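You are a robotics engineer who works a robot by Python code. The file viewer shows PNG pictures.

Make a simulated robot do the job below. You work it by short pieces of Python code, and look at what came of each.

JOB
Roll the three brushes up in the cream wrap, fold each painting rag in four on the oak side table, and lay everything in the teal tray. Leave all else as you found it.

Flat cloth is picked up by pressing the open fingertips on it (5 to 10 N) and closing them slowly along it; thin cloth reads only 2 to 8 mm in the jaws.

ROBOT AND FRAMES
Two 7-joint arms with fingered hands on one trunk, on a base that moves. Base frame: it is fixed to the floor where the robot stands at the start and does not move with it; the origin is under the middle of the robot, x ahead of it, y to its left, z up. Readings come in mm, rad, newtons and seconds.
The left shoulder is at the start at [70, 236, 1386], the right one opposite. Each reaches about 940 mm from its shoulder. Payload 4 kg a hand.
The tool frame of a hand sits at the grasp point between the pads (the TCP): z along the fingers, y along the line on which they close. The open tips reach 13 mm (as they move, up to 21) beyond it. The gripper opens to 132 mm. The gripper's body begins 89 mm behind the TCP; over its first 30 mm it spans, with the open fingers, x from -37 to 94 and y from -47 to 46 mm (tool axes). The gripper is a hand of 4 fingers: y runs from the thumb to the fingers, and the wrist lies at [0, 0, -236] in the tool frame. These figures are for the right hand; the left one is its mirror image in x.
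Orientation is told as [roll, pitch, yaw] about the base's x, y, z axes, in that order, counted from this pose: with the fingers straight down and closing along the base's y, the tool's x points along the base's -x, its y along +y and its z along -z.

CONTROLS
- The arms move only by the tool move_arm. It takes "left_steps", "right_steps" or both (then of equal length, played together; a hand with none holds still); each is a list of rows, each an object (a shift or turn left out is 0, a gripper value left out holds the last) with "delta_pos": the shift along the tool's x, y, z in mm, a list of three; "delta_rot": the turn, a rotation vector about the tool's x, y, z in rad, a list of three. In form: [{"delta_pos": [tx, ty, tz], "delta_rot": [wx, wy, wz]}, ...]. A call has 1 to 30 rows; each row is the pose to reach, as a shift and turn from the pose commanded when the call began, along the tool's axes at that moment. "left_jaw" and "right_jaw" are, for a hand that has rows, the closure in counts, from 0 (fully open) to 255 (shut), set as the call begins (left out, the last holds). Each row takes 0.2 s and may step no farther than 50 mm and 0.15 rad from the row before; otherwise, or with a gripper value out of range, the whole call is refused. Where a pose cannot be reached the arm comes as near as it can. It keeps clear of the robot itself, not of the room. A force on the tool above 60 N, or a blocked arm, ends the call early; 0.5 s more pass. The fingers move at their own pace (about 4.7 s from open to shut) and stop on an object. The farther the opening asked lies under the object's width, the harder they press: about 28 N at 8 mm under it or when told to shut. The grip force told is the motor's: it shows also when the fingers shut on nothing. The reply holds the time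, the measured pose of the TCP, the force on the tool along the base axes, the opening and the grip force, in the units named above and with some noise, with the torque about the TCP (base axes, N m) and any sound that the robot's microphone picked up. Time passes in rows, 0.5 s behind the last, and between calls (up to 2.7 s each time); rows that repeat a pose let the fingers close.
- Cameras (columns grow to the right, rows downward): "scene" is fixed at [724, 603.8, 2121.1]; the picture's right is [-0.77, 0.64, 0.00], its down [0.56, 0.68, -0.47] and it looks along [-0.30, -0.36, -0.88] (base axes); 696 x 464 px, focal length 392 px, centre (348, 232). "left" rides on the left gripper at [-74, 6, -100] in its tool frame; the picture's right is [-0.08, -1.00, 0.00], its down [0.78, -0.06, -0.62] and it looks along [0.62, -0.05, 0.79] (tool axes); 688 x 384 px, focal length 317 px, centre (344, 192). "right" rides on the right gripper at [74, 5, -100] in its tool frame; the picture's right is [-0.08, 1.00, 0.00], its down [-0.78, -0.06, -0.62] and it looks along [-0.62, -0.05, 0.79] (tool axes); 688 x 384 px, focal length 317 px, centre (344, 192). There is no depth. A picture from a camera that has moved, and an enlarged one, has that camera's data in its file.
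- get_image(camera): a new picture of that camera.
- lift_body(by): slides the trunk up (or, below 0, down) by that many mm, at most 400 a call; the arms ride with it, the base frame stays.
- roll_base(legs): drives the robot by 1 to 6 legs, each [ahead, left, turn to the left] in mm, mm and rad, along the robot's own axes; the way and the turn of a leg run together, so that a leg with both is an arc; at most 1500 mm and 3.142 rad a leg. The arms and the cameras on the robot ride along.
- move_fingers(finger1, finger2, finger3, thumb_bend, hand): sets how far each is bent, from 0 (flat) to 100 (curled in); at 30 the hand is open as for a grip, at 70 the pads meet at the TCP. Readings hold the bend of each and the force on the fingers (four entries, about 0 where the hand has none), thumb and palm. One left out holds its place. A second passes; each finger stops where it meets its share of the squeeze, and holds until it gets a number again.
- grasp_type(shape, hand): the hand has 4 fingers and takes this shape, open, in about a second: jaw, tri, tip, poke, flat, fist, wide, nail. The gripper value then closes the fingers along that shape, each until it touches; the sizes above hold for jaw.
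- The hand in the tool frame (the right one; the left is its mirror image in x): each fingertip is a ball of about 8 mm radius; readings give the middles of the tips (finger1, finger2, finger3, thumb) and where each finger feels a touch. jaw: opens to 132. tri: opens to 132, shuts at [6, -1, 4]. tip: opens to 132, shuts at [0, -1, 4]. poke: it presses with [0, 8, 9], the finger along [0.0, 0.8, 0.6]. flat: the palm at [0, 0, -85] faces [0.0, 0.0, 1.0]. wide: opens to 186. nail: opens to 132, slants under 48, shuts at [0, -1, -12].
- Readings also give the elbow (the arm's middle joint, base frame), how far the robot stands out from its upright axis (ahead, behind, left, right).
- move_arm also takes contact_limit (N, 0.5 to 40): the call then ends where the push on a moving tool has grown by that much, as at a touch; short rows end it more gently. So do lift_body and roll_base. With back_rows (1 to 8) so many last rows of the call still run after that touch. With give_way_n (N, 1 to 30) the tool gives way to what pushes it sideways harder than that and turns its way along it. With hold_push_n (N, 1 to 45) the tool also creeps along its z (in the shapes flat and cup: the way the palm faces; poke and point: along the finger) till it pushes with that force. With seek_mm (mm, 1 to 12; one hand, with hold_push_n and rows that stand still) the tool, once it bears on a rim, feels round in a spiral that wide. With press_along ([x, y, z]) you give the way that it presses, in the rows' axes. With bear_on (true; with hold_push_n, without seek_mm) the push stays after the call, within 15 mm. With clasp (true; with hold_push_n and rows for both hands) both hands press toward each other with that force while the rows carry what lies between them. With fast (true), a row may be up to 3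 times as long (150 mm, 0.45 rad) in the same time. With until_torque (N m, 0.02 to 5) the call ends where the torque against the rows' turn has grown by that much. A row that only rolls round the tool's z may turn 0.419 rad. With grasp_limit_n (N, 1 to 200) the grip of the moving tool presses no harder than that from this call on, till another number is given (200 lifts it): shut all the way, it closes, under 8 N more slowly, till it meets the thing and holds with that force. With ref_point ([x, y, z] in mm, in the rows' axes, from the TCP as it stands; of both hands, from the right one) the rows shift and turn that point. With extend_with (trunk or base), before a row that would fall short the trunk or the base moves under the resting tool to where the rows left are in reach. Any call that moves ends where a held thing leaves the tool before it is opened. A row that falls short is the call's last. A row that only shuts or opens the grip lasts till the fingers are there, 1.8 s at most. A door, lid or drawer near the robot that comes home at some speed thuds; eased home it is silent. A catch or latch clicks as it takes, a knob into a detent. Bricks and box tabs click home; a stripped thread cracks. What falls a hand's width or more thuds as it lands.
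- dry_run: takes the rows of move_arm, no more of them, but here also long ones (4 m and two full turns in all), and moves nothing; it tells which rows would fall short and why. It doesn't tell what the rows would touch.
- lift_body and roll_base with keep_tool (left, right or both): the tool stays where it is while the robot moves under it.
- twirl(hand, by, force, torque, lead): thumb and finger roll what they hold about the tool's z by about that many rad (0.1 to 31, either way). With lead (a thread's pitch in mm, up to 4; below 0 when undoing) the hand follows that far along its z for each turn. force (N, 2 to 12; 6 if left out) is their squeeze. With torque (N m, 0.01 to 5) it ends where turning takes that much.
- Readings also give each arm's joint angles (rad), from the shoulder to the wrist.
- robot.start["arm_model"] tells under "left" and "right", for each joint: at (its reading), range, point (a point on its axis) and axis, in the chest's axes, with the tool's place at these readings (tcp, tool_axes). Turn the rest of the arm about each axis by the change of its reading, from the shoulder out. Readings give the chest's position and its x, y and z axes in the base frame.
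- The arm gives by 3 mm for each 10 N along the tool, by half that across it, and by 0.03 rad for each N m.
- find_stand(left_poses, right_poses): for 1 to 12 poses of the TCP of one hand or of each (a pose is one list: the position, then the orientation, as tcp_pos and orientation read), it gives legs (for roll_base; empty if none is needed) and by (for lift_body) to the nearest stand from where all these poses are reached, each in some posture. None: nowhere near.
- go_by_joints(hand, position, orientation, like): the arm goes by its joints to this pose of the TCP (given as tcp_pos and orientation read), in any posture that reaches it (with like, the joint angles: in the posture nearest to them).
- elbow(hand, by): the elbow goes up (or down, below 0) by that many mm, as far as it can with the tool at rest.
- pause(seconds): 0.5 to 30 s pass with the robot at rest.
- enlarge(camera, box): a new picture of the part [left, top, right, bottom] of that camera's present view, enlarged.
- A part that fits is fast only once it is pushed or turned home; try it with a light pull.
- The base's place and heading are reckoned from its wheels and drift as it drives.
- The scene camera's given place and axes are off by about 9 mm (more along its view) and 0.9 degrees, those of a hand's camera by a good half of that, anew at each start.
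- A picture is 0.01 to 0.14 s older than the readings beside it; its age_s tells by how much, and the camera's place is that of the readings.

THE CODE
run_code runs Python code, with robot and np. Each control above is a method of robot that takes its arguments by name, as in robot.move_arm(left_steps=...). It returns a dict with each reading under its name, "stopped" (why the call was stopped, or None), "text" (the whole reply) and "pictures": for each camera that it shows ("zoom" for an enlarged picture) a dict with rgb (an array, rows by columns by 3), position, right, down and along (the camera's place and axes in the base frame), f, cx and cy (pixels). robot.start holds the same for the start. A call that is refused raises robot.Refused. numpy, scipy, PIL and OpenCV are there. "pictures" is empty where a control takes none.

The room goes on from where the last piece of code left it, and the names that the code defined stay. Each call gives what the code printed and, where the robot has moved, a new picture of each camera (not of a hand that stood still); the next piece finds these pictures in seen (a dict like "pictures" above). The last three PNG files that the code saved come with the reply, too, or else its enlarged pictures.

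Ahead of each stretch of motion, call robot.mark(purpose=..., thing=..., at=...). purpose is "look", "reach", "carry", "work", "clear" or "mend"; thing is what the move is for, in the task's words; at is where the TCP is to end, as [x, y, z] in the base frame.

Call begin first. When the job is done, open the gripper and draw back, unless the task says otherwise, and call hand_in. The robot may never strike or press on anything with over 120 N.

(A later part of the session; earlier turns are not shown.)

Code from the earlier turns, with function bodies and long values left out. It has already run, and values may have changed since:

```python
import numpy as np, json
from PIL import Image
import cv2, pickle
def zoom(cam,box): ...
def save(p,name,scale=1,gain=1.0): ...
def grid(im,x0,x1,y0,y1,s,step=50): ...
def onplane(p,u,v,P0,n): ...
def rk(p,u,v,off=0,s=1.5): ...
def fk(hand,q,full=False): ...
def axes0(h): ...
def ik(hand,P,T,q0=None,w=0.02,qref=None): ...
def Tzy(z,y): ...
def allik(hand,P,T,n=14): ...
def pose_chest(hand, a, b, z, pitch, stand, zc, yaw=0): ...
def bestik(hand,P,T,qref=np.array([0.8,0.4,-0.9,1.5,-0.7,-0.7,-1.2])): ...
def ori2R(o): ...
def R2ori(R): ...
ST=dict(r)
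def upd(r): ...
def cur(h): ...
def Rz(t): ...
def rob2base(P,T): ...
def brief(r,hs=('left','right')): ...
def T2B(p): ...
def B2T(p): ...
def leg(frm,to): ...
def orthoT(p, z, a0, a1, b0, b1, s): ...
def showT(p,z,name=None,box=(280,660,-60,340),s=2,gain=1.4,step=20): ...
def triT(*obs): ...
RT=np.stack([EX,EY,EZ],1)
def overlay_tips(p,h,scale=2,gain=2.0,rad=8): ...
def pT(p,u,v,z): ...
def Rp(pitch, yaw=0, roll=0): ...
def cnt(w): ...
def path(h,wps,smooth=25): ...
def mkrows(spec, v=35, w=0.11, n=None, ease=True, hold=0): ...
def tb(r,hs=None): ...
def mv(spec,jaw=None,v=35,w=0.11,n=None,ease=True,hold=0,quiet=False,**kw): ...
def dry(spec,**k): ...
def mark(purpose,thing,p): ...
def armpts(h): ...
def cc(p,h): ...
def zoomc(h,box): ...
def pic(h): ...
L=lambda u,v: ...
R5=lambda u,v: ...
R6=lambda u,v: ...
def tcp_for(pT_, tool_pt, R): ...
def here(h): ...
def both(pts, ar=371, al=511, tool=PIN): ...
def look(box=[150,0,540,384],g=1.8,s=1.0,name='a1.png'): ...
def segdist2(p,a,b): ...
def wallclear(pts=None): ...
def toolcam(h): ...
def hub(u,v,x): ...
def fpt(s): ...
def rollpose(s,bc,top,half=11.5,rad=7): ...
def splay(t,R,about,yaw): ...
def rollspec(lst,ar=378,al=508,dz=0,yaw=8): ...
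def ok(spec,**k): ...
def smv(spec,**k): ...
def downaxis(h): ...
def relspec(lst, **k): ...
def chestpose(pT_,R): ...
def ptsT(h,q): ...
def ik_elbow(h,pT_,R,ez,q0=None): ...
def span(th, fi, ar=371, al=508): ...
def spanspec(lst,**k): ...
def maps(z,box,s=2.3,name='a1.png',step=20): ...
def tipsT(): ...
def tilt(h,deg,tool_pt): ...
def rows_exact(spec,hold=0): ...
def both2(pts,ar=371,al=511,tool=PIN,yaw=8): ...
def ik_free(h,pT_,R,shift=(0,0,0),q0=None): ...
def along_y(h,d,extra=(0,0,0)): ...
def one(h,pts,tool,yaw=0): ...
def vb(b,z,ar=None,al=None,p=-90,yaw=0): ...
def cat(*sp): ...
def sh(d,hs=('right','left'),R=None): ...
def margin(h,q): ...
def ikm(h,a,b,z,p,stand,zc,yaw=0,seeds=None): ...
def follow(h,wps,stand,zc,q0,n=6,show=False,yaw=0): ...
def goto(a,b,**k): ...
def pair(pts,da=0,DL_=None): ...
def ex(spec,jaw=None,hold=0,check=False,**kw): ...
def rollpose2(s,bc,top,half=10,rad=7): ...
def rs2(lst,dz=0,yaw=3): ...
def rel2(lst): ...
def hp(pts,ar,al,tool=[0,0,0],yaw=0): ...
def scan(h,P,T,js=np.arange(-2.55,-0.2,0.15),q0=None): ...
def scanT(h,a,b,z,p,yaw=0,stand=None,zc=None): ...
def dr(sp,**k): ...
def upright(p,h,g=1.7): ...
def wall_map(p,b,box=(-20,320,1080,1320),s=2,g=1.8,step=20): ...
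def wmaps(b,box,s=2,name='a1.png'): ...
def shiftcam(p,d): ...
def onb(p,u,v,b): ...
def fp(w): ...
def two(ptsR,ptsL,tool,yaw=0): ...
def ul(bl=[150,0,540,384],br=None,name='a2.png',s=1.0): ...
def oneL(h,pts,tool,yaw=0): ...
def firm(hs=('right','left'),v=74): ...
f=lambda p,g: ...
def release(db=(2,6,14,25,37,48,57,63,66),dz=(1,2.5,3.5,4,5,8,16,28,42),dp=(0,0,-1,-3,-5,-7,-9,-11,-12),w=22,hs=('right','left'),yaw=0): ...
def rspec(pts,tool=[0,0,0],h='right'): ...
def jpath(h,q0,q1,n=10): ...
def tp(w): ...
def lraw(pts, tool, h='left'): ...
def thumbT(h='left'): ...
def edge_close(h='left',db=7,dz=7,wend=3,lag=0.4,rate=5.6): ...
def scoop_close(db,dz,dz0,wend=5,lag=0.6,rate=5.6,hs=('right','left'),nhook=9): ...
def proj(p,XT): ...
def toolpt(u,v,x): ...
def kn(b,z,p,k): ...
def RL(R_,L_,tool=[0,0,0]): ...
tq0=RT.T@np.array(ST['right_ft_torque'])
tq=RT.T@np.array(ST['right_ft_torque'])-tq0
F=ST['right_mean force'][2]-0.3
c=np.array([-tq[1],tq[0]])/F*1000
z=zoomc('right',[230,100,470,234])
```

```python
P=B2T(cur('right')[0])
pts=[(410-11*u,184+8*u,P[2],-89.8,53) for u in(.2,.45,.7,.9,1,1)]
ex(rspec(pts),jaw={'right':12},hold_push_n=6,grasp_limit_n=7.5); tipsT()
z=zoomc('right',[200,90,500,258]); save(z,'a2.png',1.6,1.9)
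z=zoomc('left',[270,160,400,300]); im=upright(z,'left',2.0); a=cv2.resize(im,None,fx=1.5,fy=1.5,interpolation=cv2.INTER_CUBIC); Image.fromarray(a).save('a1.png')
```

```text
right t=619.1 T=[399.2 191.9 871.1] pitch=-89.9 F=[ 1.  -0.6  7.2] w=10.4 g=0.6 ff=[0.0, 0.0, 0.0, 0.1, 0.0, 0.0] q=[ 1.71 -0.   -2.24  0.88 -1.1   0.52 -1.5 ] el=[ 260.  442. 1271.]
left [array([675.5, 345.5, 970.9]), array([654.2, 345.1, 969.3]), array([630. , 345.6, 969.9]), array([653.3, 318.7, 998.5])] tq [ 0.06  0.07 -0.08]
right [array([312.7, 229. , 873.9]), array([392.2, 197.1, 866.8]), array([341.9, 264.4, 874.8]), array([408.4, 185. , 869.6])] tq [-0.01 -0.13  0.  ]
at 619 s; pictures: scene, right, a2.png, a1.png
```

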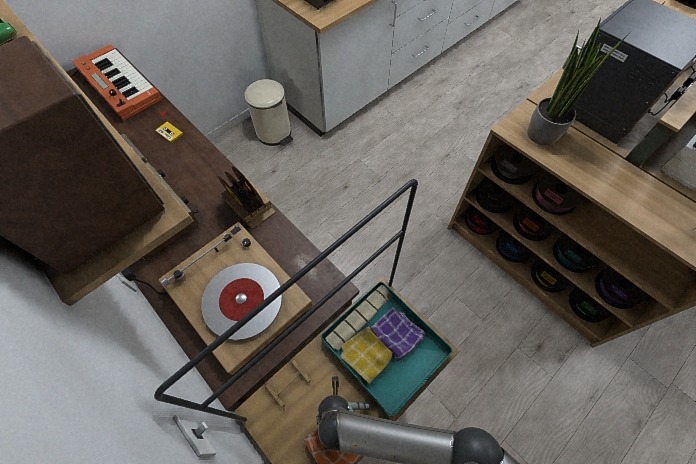

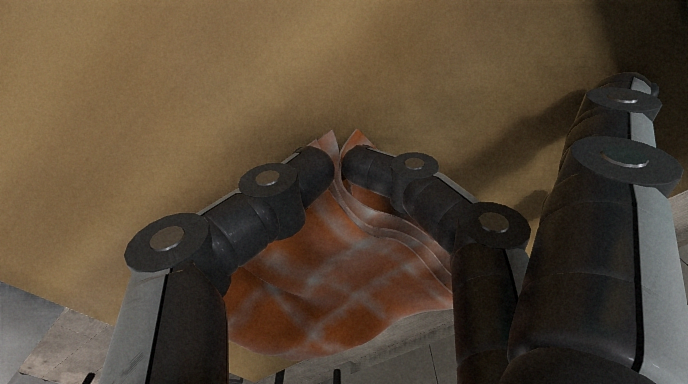

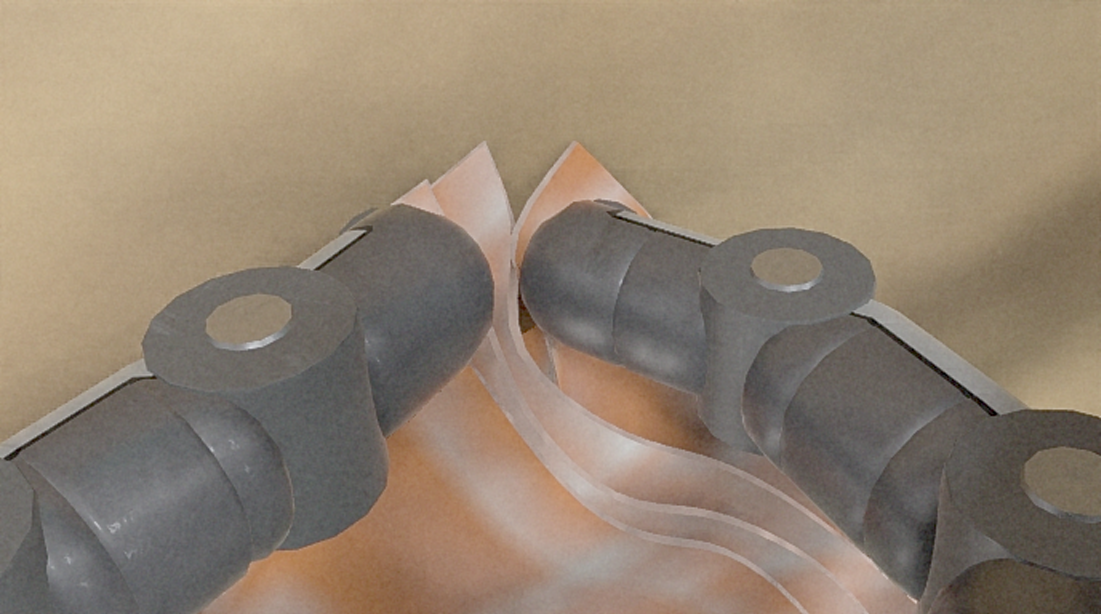

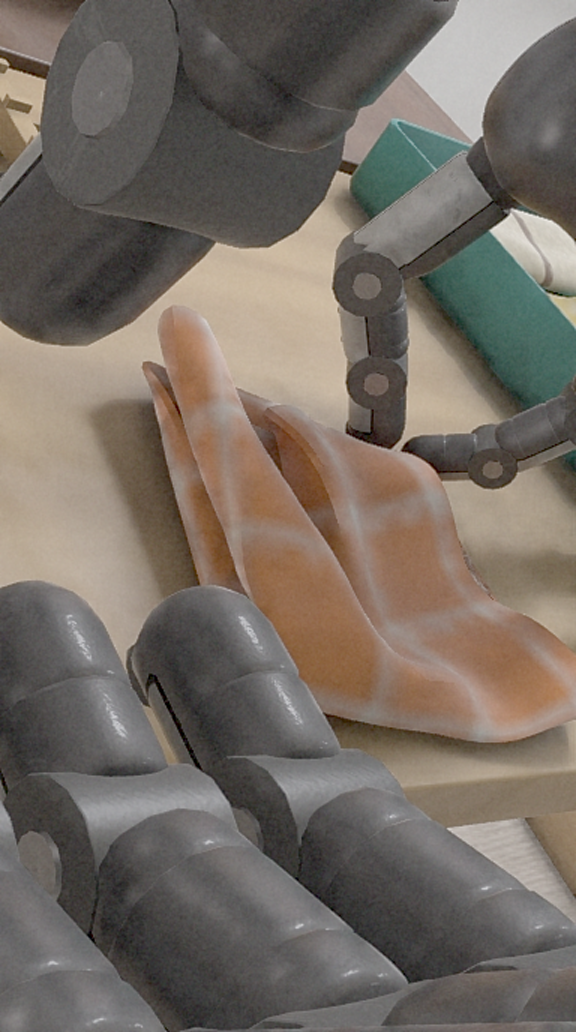

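```python
zs=zoom('scene',[285,410,355,464]); showT(zs,865,'a3.png',box=(420,580,150,310),s=5)
zl=zoomc('left',[290,180,400,280]); save(zl,'a1.png',1.6,2.0)
```

```text
at 619 s; pictures: a3.png, a1.png
```

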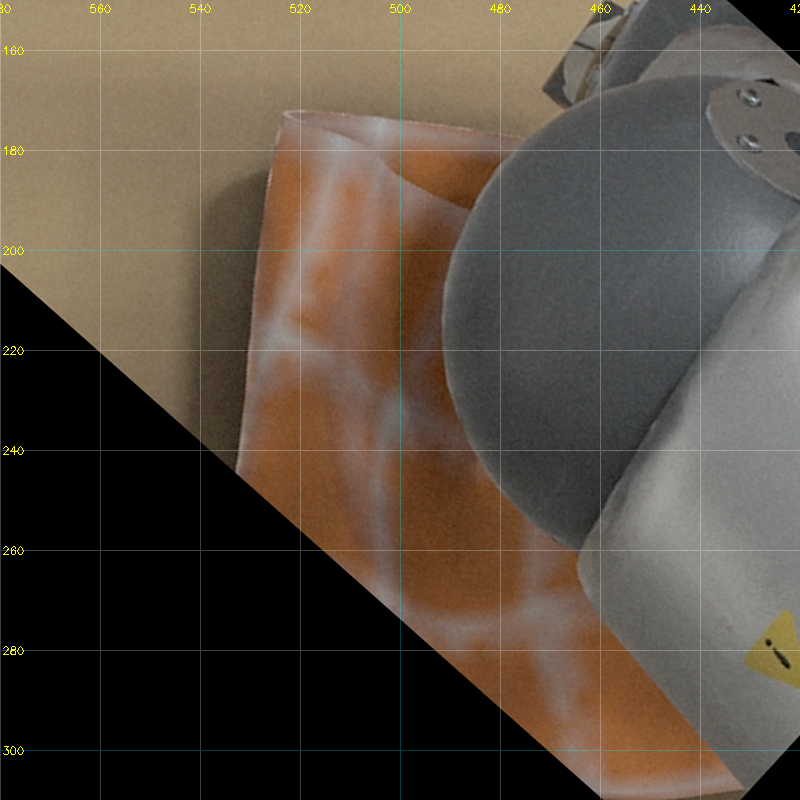

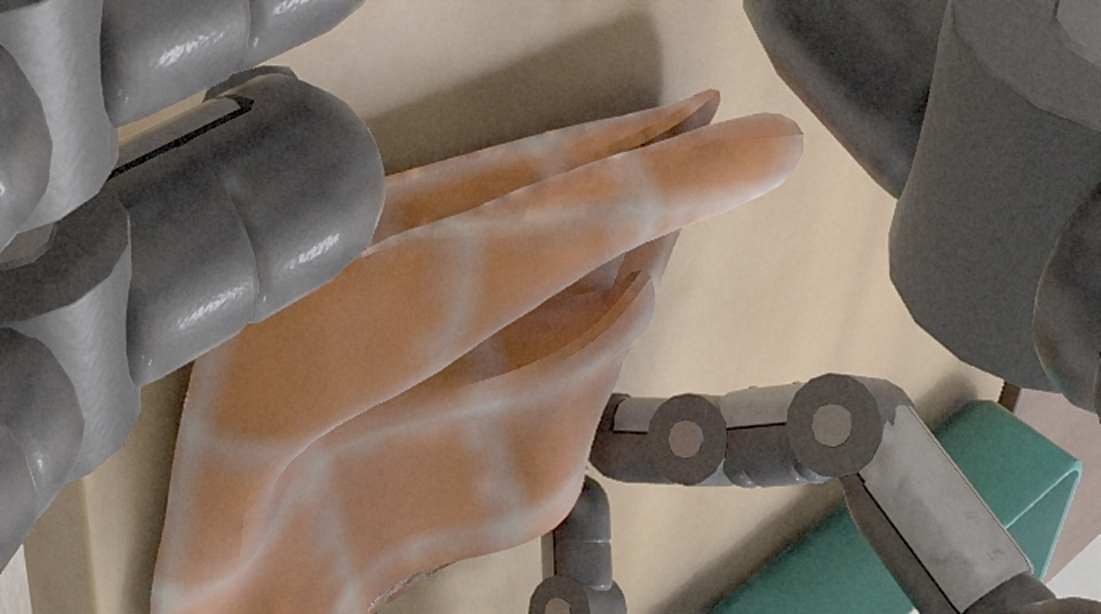

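```python
for z in(880,890,900,910): print(z,pT(zl,790/1.6,125/1.6,z),pT(zl,715/1.6,92/1.6,z),pT(zl,480/1.6,207/1.6,z))
for yaw,p in[(-35,-60),(-45,-60),(-45,-52)]:
    sp=rspec([(590,300,965,-50,yaw/2),(500,226,925,p,yaw),(497,222,905,p,yaw),(505,222,888,p,yaw),(528,224,878,p,yaw)],fp(23),'left')
    P,R=sp['left'][2]; print(yaw,p,dr(sp,v=20),'cam',[(q[0]+RT.T@q[1]@np.array([-96,6,-118.])).round() for q in sp['left'][2::2]])
```

```text
880 [472.5 142.9 880. ] [495.3 170.7 880. ] [500.9 232.5 880. ]
890 [486.9 158.1 890. ] [508.4 184.3 890. ] [513.7 242.7 890. ]
900 [501.3 173.3 900. ] [521.5 198.  900. ] [526.5 252.8 900. ]
910 [515.8 188.6 910. ] [534.6 211.6 910. ] [539.3 262.9 910. ]
-35 -60 every row is in reach cam [array([ 603.,  203., 1021.]), array([634., 205., 994.])]
-45 -60 every row is in reach cam [array([ 599.,  184., 1021.]), array([630., 186., 994.])]
-45 -52 every row is in reach cam [array([ 610.,  195., 1013.]), array([641., 197., 986.])]
at 619 s; pictures: scene
```

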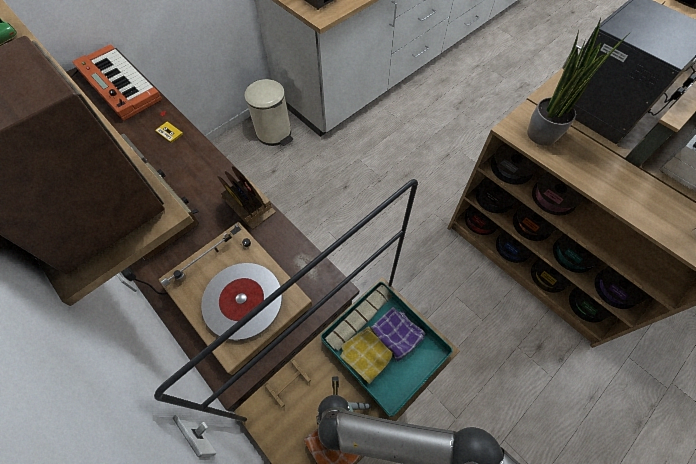

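```python
ap=rspec([(585,305,965,-54,-15),(490,236,930,-66,-35),(484,231,902,-66,-35)],fp(23),'left')
st=rspec([(486,230,892,-66,-35),(496,230,884,-66,-35),(510,230,877,-66,-35),(522,230,875,-66,-35),(534,230,875,-66,-35)],fp(23),'left')
print(dr(cat(ap,st),v=20))
mark('mend','orange painting rag',st['left'][-1][0])
smv(ap,v=22,w=0.1)
pl=pic('left'); showT(pl,880,'a1.png',box=(400,580,140,320),s=4.5,gain=2); tipsT()
```

```text
every row is in reach
left t=622.6 T=[473.8 212.9 917.1] pitch=-70.1 F=[ 0.4 -0.3 -0.2] w=22.9 g=0.0 ff=[0.0, 0.0, 0.0, 0.0, 0.0, 0.0] q=[ 1.8   0.26 -2.06  1.51 -0.82 -0.   -0.92] el=[ 769.  464. 1308.]
left [array([500.2, 212.3, 905.1]), array([482.8, 224.6, 903.6]), array([463. , 238.5, 904.5]), array([462.2, 196.4, 922. ])] tq [ 0.03  0.08 -0.04]
right [array([303.9, 234.6, 881. ]), array([391.5, 197.2, 866.9]), array([334.7, 268.8, 878. ]), array([407.7, 185.2, 869.7])] tq [ 0.01 -0.13  0.01]
at 623 s; pictures: scene, left, a1.png
```

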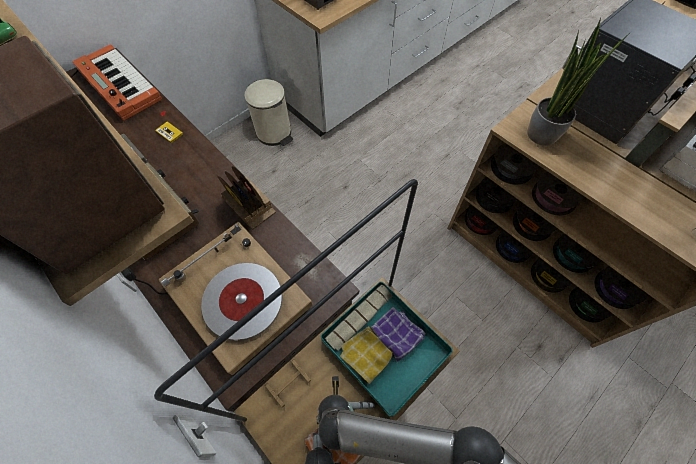

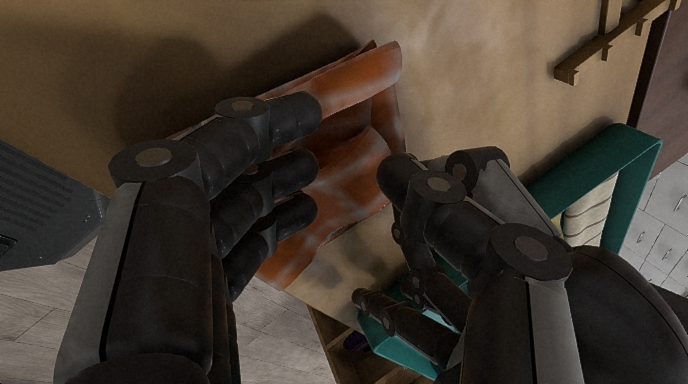

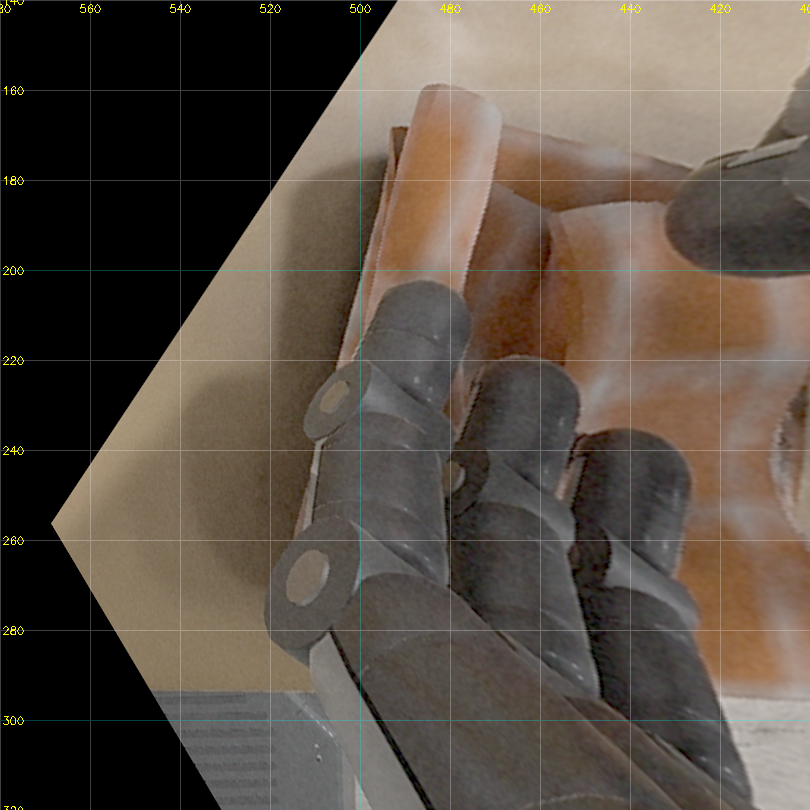

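```python
mv(st,v=6,w=0.1,contact_limit=3); tipsT()
pl=pic('left'); showT(pl,868,'a1.png',box=(380,580,140,320),s=4.5,gain=2)
zs=zoom('scene',[285,410,355,464]); showT(zs,835,'a3.png',box=(420,580,150,310),s=5)
```

```text
left t=625.8 T=[525.2 211.8 889.7] pitch=-69.8 F=[ 0.4 -0.3 -0.3] w=22.9 g=0.1 ff=[0.0, 0.0, 0.0, 0.1, 0.0, 0.0] q=[ 1.77  0.37 -2.1   1.55 -0.76 -0.04 -1.  ] el=[ 806.  472. 1294.]
left [array([551.8, 211.1, 877.9]), array([534.4, 223.4, 876.2]), array([514.6, 237.4, 876.9]), array([513.7, 195.4, 894.6])] tq [ 0.02  0.12 -0.04]
right [array([304. , 234.6, 880.9]), array([391.6, 197.2, 866.8]), array([334.8, 268.8, 877.8]), array([407.8, 185.2, 869.6])] tq [ 0.01 -0.14  0.01]
at 626 s; pictures: scene, left, a1.png, a3.png
```

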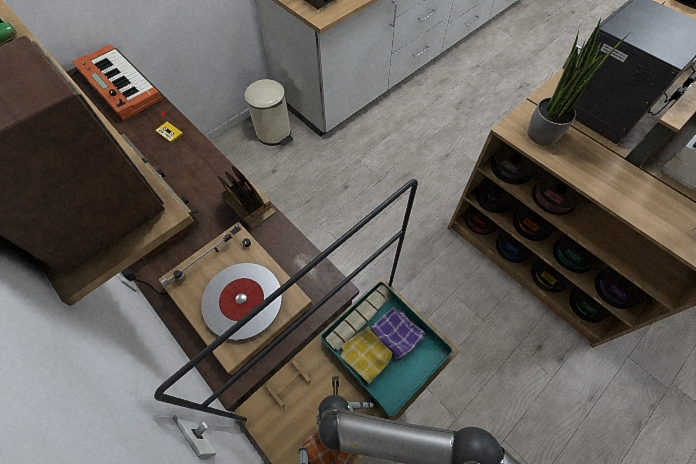

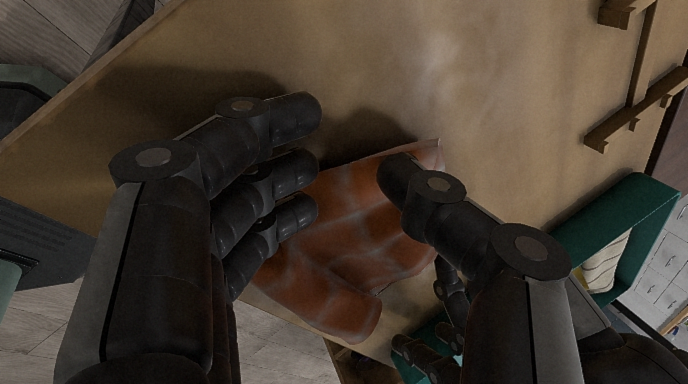

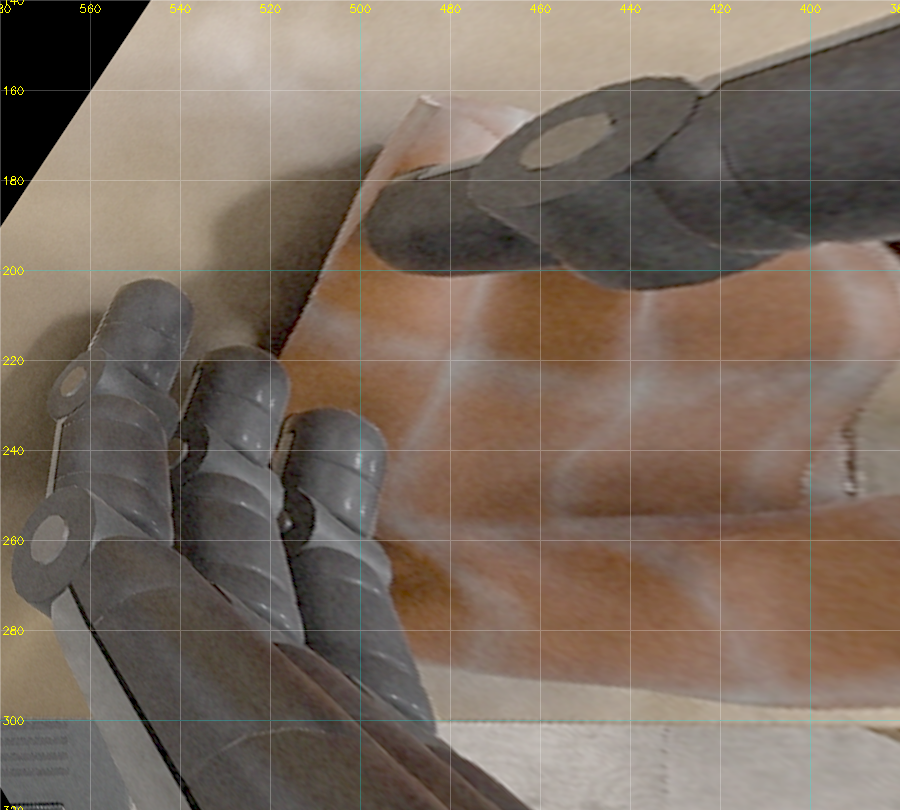

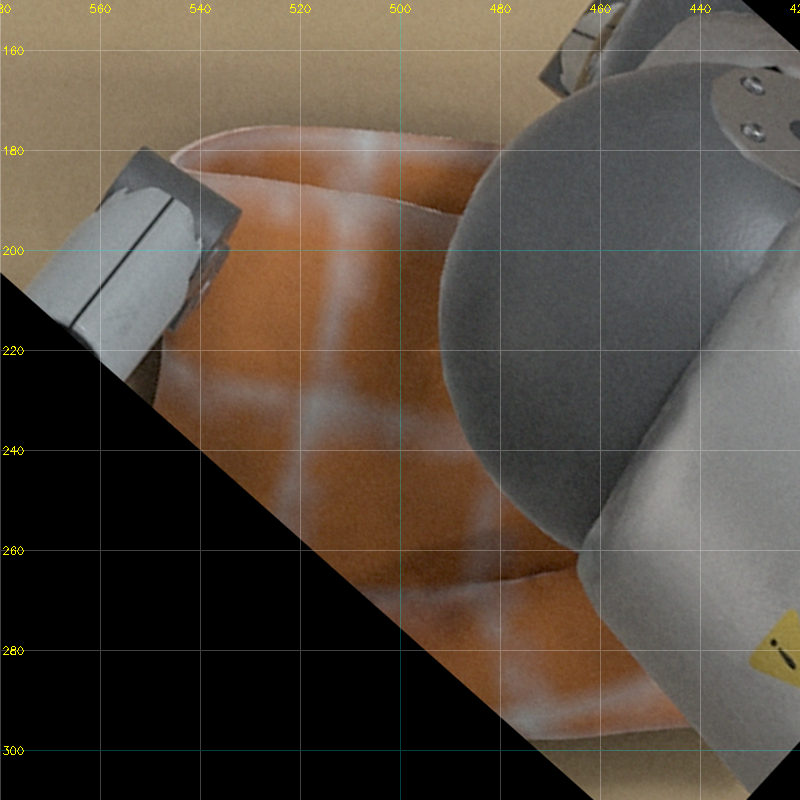

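```python
Rr=[(399,192,876,-90,53),(399,192,886,-90,53),(401,200,910,-88,45),(420,250,935,-78,22),(440,315,940,-62,0)]
Ll=[(527,217,893,-66,-35),(531,221,905,-66,-35),(555,245,935,-62,-28),(610,300,970,-52,-12),(654,340,984,-46,0)]
sp=RL(Rr,Ll); print(dr(sp,v=20,w=0.11))
mark('clear','orange painting rag',[440,315,940])
s0={h:[sp[h][0]]*1+[sp[h][1]]*2 for h in sp}
ex(s0,jaw={'right':40},grasp_limit_n=10)
smv({h:sp[h][2:] for h in sp},v=22,w=0.11)
z=zoom('scene',[285,400,385,464]); showT(z,832,'a3.png',box=(360,580,130,330),s=4)
z2=zoomc('right',[100,0,400,280]); im=upright(z2,'right',1.7); Image.fromarray(cv2.resize(im,None,fx=1.5,fy=1.5,interpolation=cv2.INTER_CUBIC)).save('a2.png')
z=zoomc('left',[270,160,400,300]); im=upright(z,'left',2.0); a=cv2.resize(im,None,fx=1.5,fy=1.5,interpolation=cv2.INTER_CUBIC); Image.fromarray(a).save('a1.png')
```

```text
every row is in reach
right t=626.8 T=[398.  192.  882.2] pitch=-90.2 F=[-0.3 -0.5  0. ] w=39.2 g=0.1 ff=[0.1, 0.0, 0.0, 0.0, 0.0, 0.0] q=[ 1.73  0.   -2.24  0.9  -1.12  0.53 -1.5 ] el=[ 257.  443. 1280.]
left t=626.8 T=[530.1 215.6 907. ] pitch=-70.2 F=[ 0.3 -0.5 -0.4] w=22.9 g=0.2 ff=[0.0, 0.0, 0.1, 0.0, 0.0, 0.0] q=[ 1.81  0.4  -2.09  1.59 -0.78 -0.02 -1.  ] el=[ 815.  478. 1305.]
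right t=630.4 T=[440.  316.2 940.7] pitch=-62.2 F=[-0.5  0.   0. ] w=39.2 g=0.1 ff=[0.0, 0.1, 0.1, 0.0, 0.0, 0.1] q=[ 1.86  0.24 -1.95  1.95 -1.25 -0.34  0.14] el=[ 179.  454. 1329.]
left t=630.4 T=[653.6 336.5 987.2] pitch=-45.8 F=[ 0.1 -0.7 -0.6] w=22.9 g=0.1 ff=[0.0, 0.0, 0.1, 0.0, 0.0, 0.0] q=[ 2.03  0.7  -2.14  2.4  -1.16 -0.73  0.01] el=[ 907.  543. 1351.]
at 630 s; pictures: scene, right, left, a3.png, a2.png, a1.png
```

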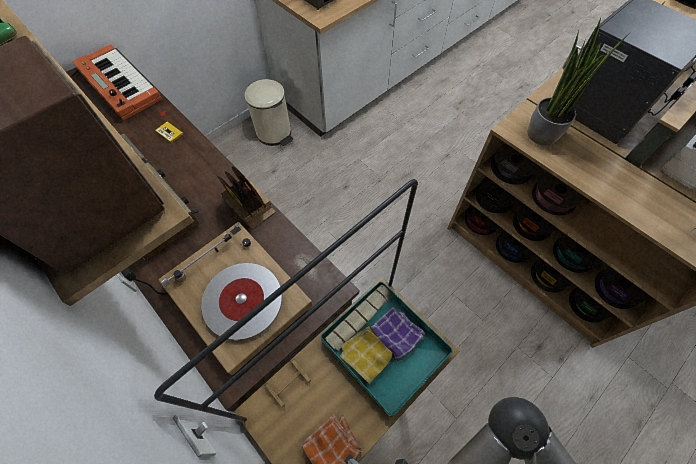

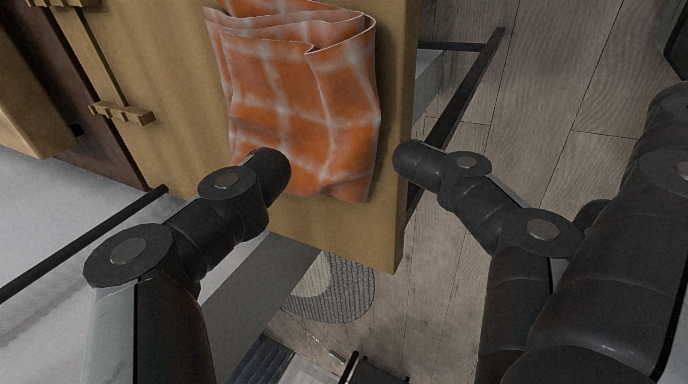

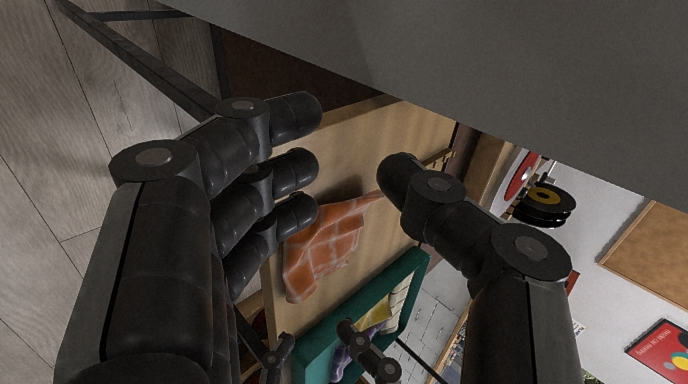

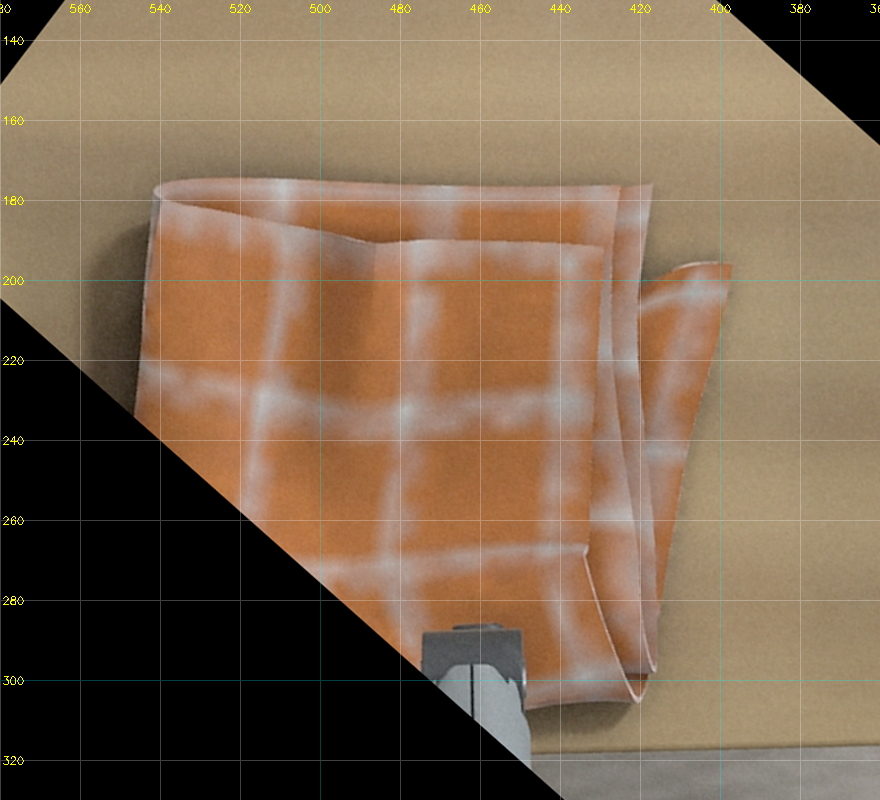

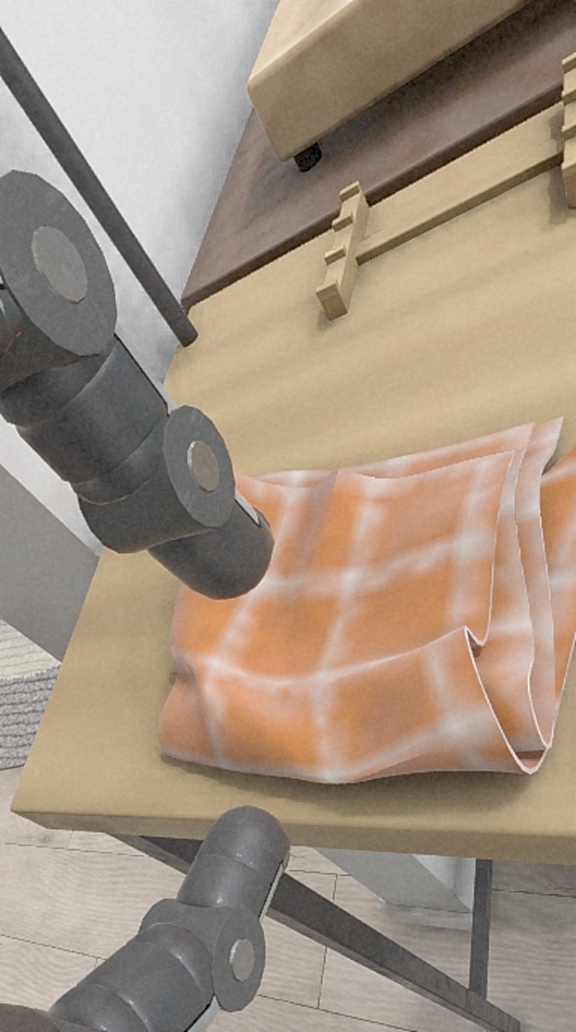

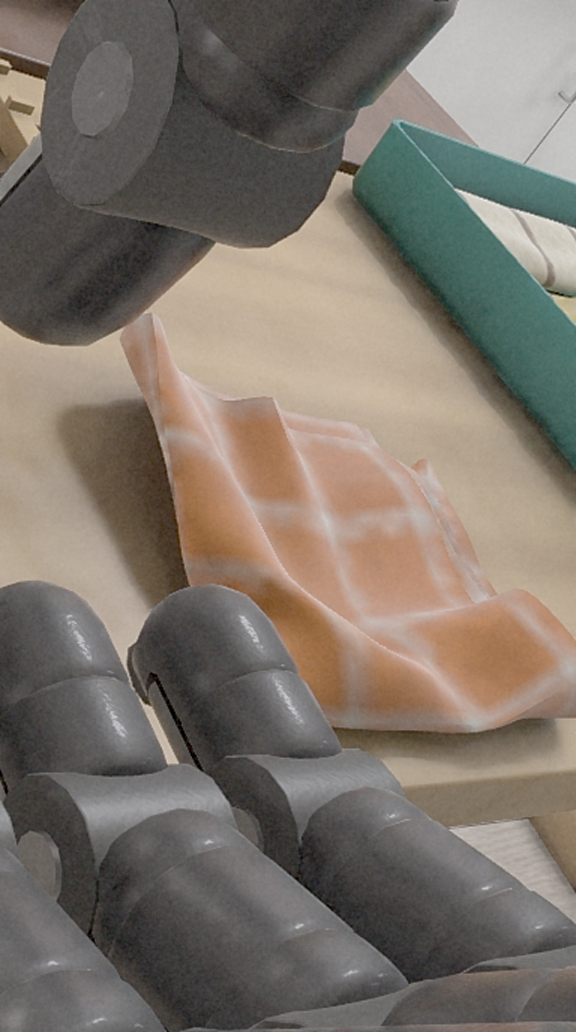

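```python
tr=rspec([(455,322,872,-38,0),(455,262,985,-52,0),(440,235,1035,-55,10),(340,220,1045,-55,55),(275,215,1020,-50,90),(268,215,995,-47,90),(245,215,968,-46,90),(205,215,938,-48,90),(162,215,903,-51,90),(128,215,945,-62,90)])
print(robot.dry_run(**rows_exact(tr))['text'][:700])
mark('reach','orange painting rag',tcp_for([455,272,875],tp(64),Rp(-48)))
upd(robot.grasp_type(shape='jaw',hand='right'))
sp=lraw([(450,274,935,-56),(455,272,905,-50),(455,272,890,-48)],tp(64),'right')
smv(sp,n=12,jaw={'right':64}); tipsT()
```

```text
every row is in reach
right fingertips at the last pose, as now bent (base frame): [[324.0, 521.0, 909.0], [398.0, 547.0, 929.0], [326.0, 567.0, 908.0], [447.0, 549.0, 956.0]]
right t=635.0 T=[454.4 304.4 865.2] pitch=-47.9 F=[-0.4  0.2  0.2] w=64.0 g=0.0 ff=[0.0, 0.0, 0.0, 0.1, 0.0, 0.1] q=[ 1.69  0.08 -2.12  1.89 -1.22 -0.76  0.3 ] el=[ 231.  440. 1268.]
left [array([675.8, 346.3, 971.1]), array([654.5, 345.9, 969.4]), array([630.3, 346.3, 970.1]), array([653.5, 319.5, 998.7])] tq [ 0.05  0.03 -0.03]
right [array([431.2, 329.5, 835.6]), array([454.7, 331.3, 835. ]), array([478.1, 330. , 834.1]), array([454.9, 270.7, 889.8])] tq [-0.05 -0.07  0.07]
at 635 s; pictures: scene, right
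```

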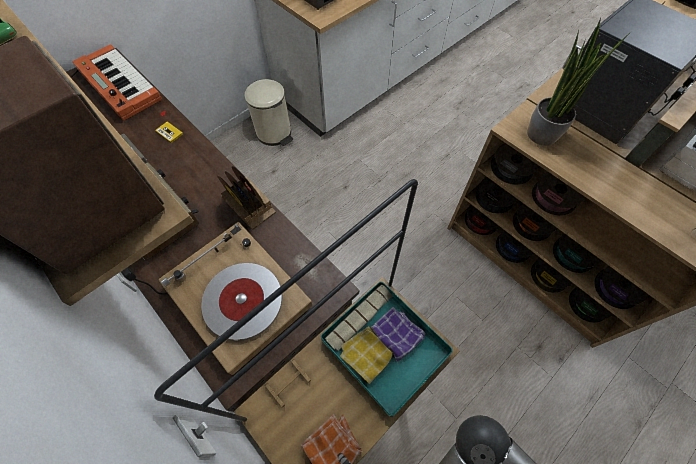

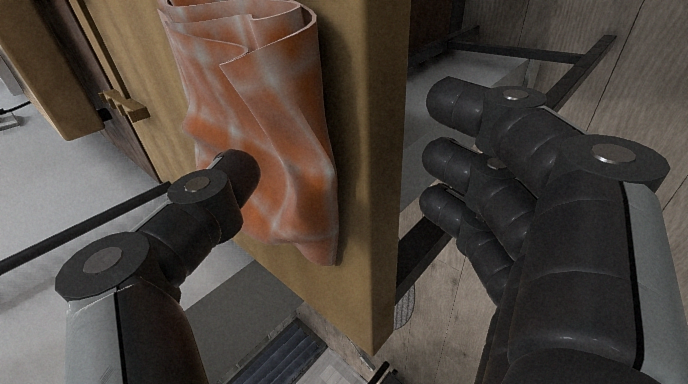

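```python
ex(lraw([(455,272,z,-48) for z in(883,878,875,872,870,868,866)],tp(64),'right'),contact_limit=2.5)
T=thumbT('right'); print(T.round(1))
pts=[(455,272+33.5*u,T[2],-48+10*u) for u in(0,0,.07,.2,.35,.5,.65,.8,.93,1)]
ex(lraw(pts,tp(64),'right'),hold_push_n=2.5,press_along=downaxis('right')); tipsT()
z=zoom('scene',[285,400,385,464]); showT(z,832,'a3.png',box=(360,580,150,370),s=3.5)
```

```text
STOPPED: stopped in row 7 (right hand): the force on the tool changed by as much as was asked; the commanded pose now lies on the row's line, as far along as the tool got
right t=637.1 T=[454.8 305.4 844.5] pitch=-47.8 F=[-0.9  0.2  1.3] w=64.8 g=0.0 ff=[0.0, 0.0, 0.0, 0.0, 0.0, 0.0] q=[ 1.66  0.06 -2.16  1.86 -1.17 -0.79  0.28] el=[ 237.  440. 1256.]
[454.8 272.4 869.7]
right t=639.6 T=[454.8 332.9 839.9] pitch=-38.3 F=[-0.4 -0.5  1.5] w=63.3 g=0.1 ff=[0.0, 0.0, 0.0, 0.0, 0.0, 0.0] q=[ 1.57 -0.07 -2.23  1.89 -1.46 -1.    0.68] el=[ 283.  445. 1223.]
left [array([675.8, 346.3, 971.2]), array([654.5, 345.9, 969.5]), array([630.3, 346.3, 970.2]), array([653.5, 319.5, 998.8])] tq [ 0.03  0.09 -0.09]
right [array([431.5, 352.7, 806.5]), array([455. , 354.4, 805.6]), array([478.4, 353. , 805. ]), array([454.6, 306. , 869.6])] tq [-0.14 -0.07  0.08]
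at 640 s; pictures: scene, right, a3.png
```

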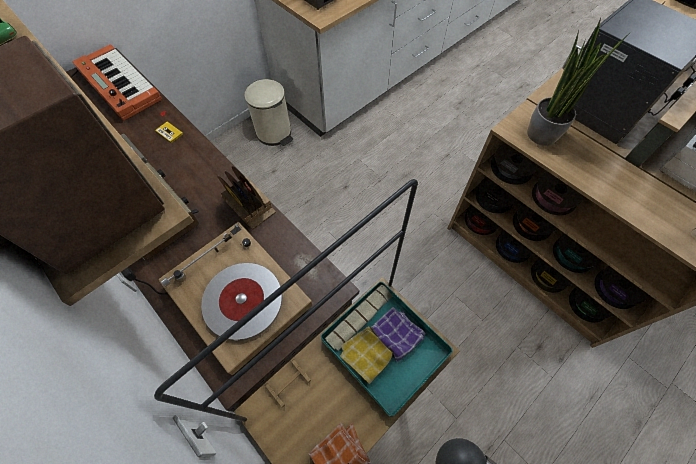

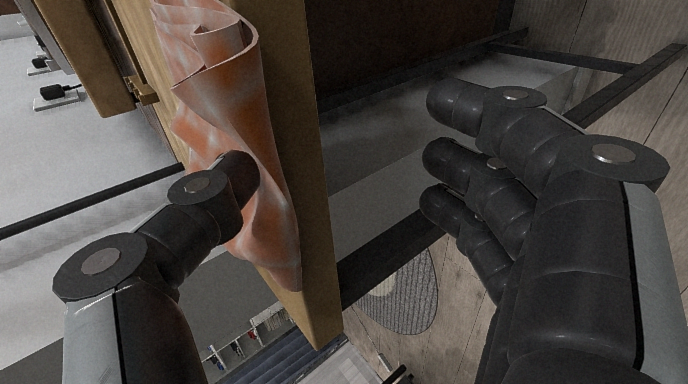

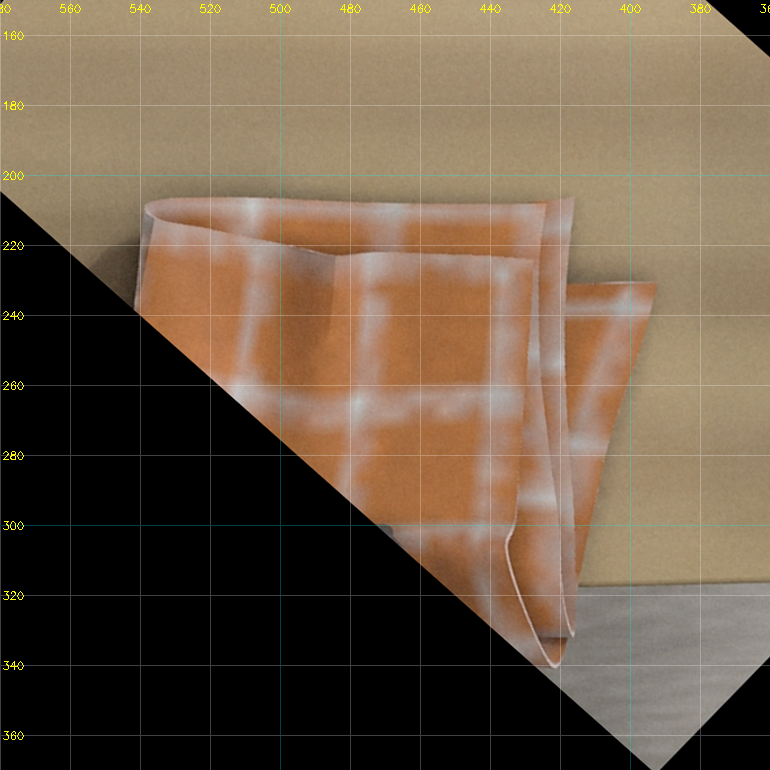

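```python
mark('reach','orange painting rag',[455,321,871])
edge_close('right'); firm(('right',)); tipsT()
z=zoomc('right',[120,0,520,330]); Image.fromarray(cv2.resize(upright(z,'right'),None,fx=1.4,fy=1.4,interpolation=cv2.INTER_CUBIC)).save('a2.png')
z=zoom('scene',[285,400,385,464]); showT(z,832,'a3.png',box=(360,580,150,370),s=3.5)
```

```text
right t=642.7 T=[454.9 321.7 870. ] pitch=-38.1 F=[-0.3  0.1  0.1] w=2.6 g=1.5 ff=[0.1, 0.1, 0.0, 0.0, 0.1, 0.0] q=[ 1.72 -0.12 -2.28  1.94 -1.37 -0.9   0.7 ] el=[ 297.  448. 1274.]
right t=643.7 T=[455.  321.7 869.9] pitch=-38.1 F=[-0.3 -0.1  0.3] w=14.4 g=0.0 ff=[0.1, 0.0, 0.0, 0.0, 0.0, 0.0] q=[ 1.72 -0.12 -2.28  1.94 -1.37 -0.9   0.7 ] el=[ 297.  448. 1274.]
[[69.0, 69.0, 71.0, 70.0]]
left [array([675.9, 346.3, 971.1]), array([654.6, 345.9, 969.4]), array([630.4, 346.3, 970.1]), array([653.6, 319.5, 998.7])] tq [-0.02  0.04 -0.06]
right [array([432.2, 323.8, 859.3]), array([455. , 323.8, 859. ]), array([477.8, 321.5, 861.9]), array([454.6, 314. , 873.9])] tq [-0.09 -0.06  0.07]
at 644 s; pictures: scene, right, a2.png, a3.png
```

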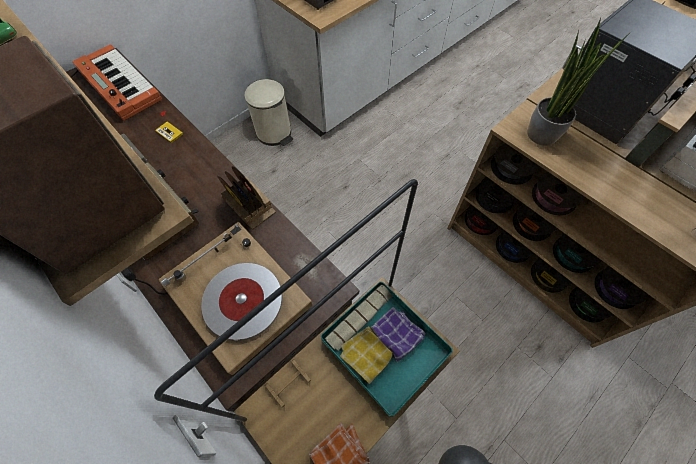

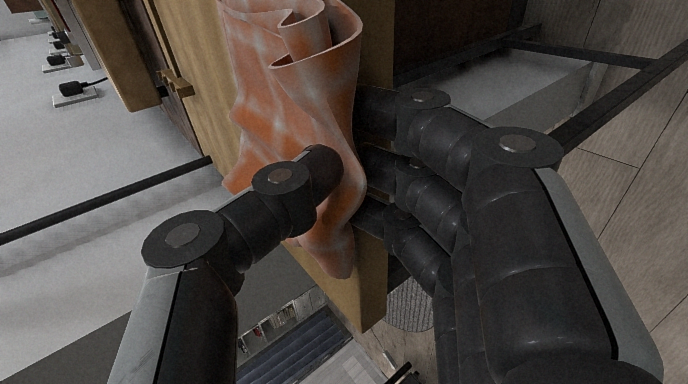

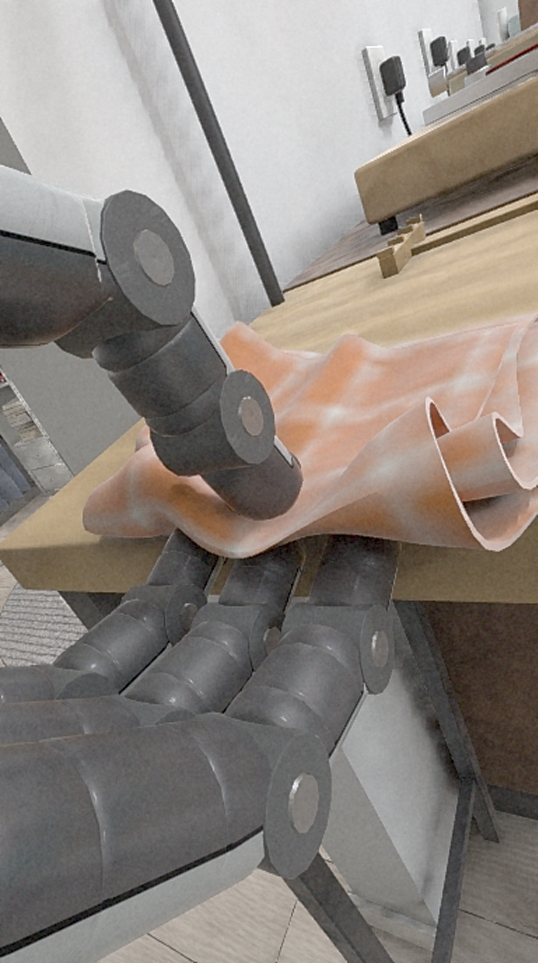

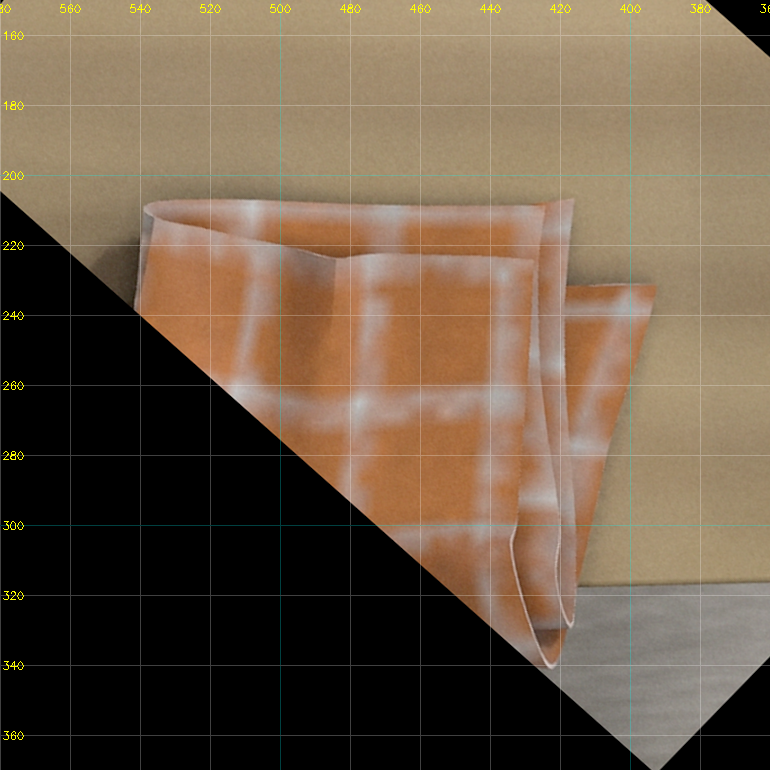

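```python
mark('carry','orange painting rag',[162,215,903])
lift=rspec([(455,322,890,-40,0),(455,300,935,-46,0),(455,262,985,-52,0),(448,240,1025,-55,0)])
smv(lift,v=16)
z=zoomc('left',[290,170,530,384]); im=upright(z,'left',2.0); Image.fromarray(cv2.resize(im,None,fx=1.5,fy=1.5,interpolation=cv2.INTER_CUBIC)).save('a1.png')
zs=zoom('scene',[295,405,385,464]); save(zs,'a3.png',1.3,1.3)
```

```text
right t=646.9 T=[ 448.   239.1 1025.9] pitch=-54.8 F=[-0.1  0.  -0.3] w=14.4 g=0.1 ff=[0.0, 0.1, 0.0, 0.0, 0.0, 0.0] q=[ 2.05  0.2  -2.01  1.8  -1.16 -0.24  0.04] el=[ 191.  473. 1391.]
at 648 s; pictures: scene, right, a1.png, a3.png
```

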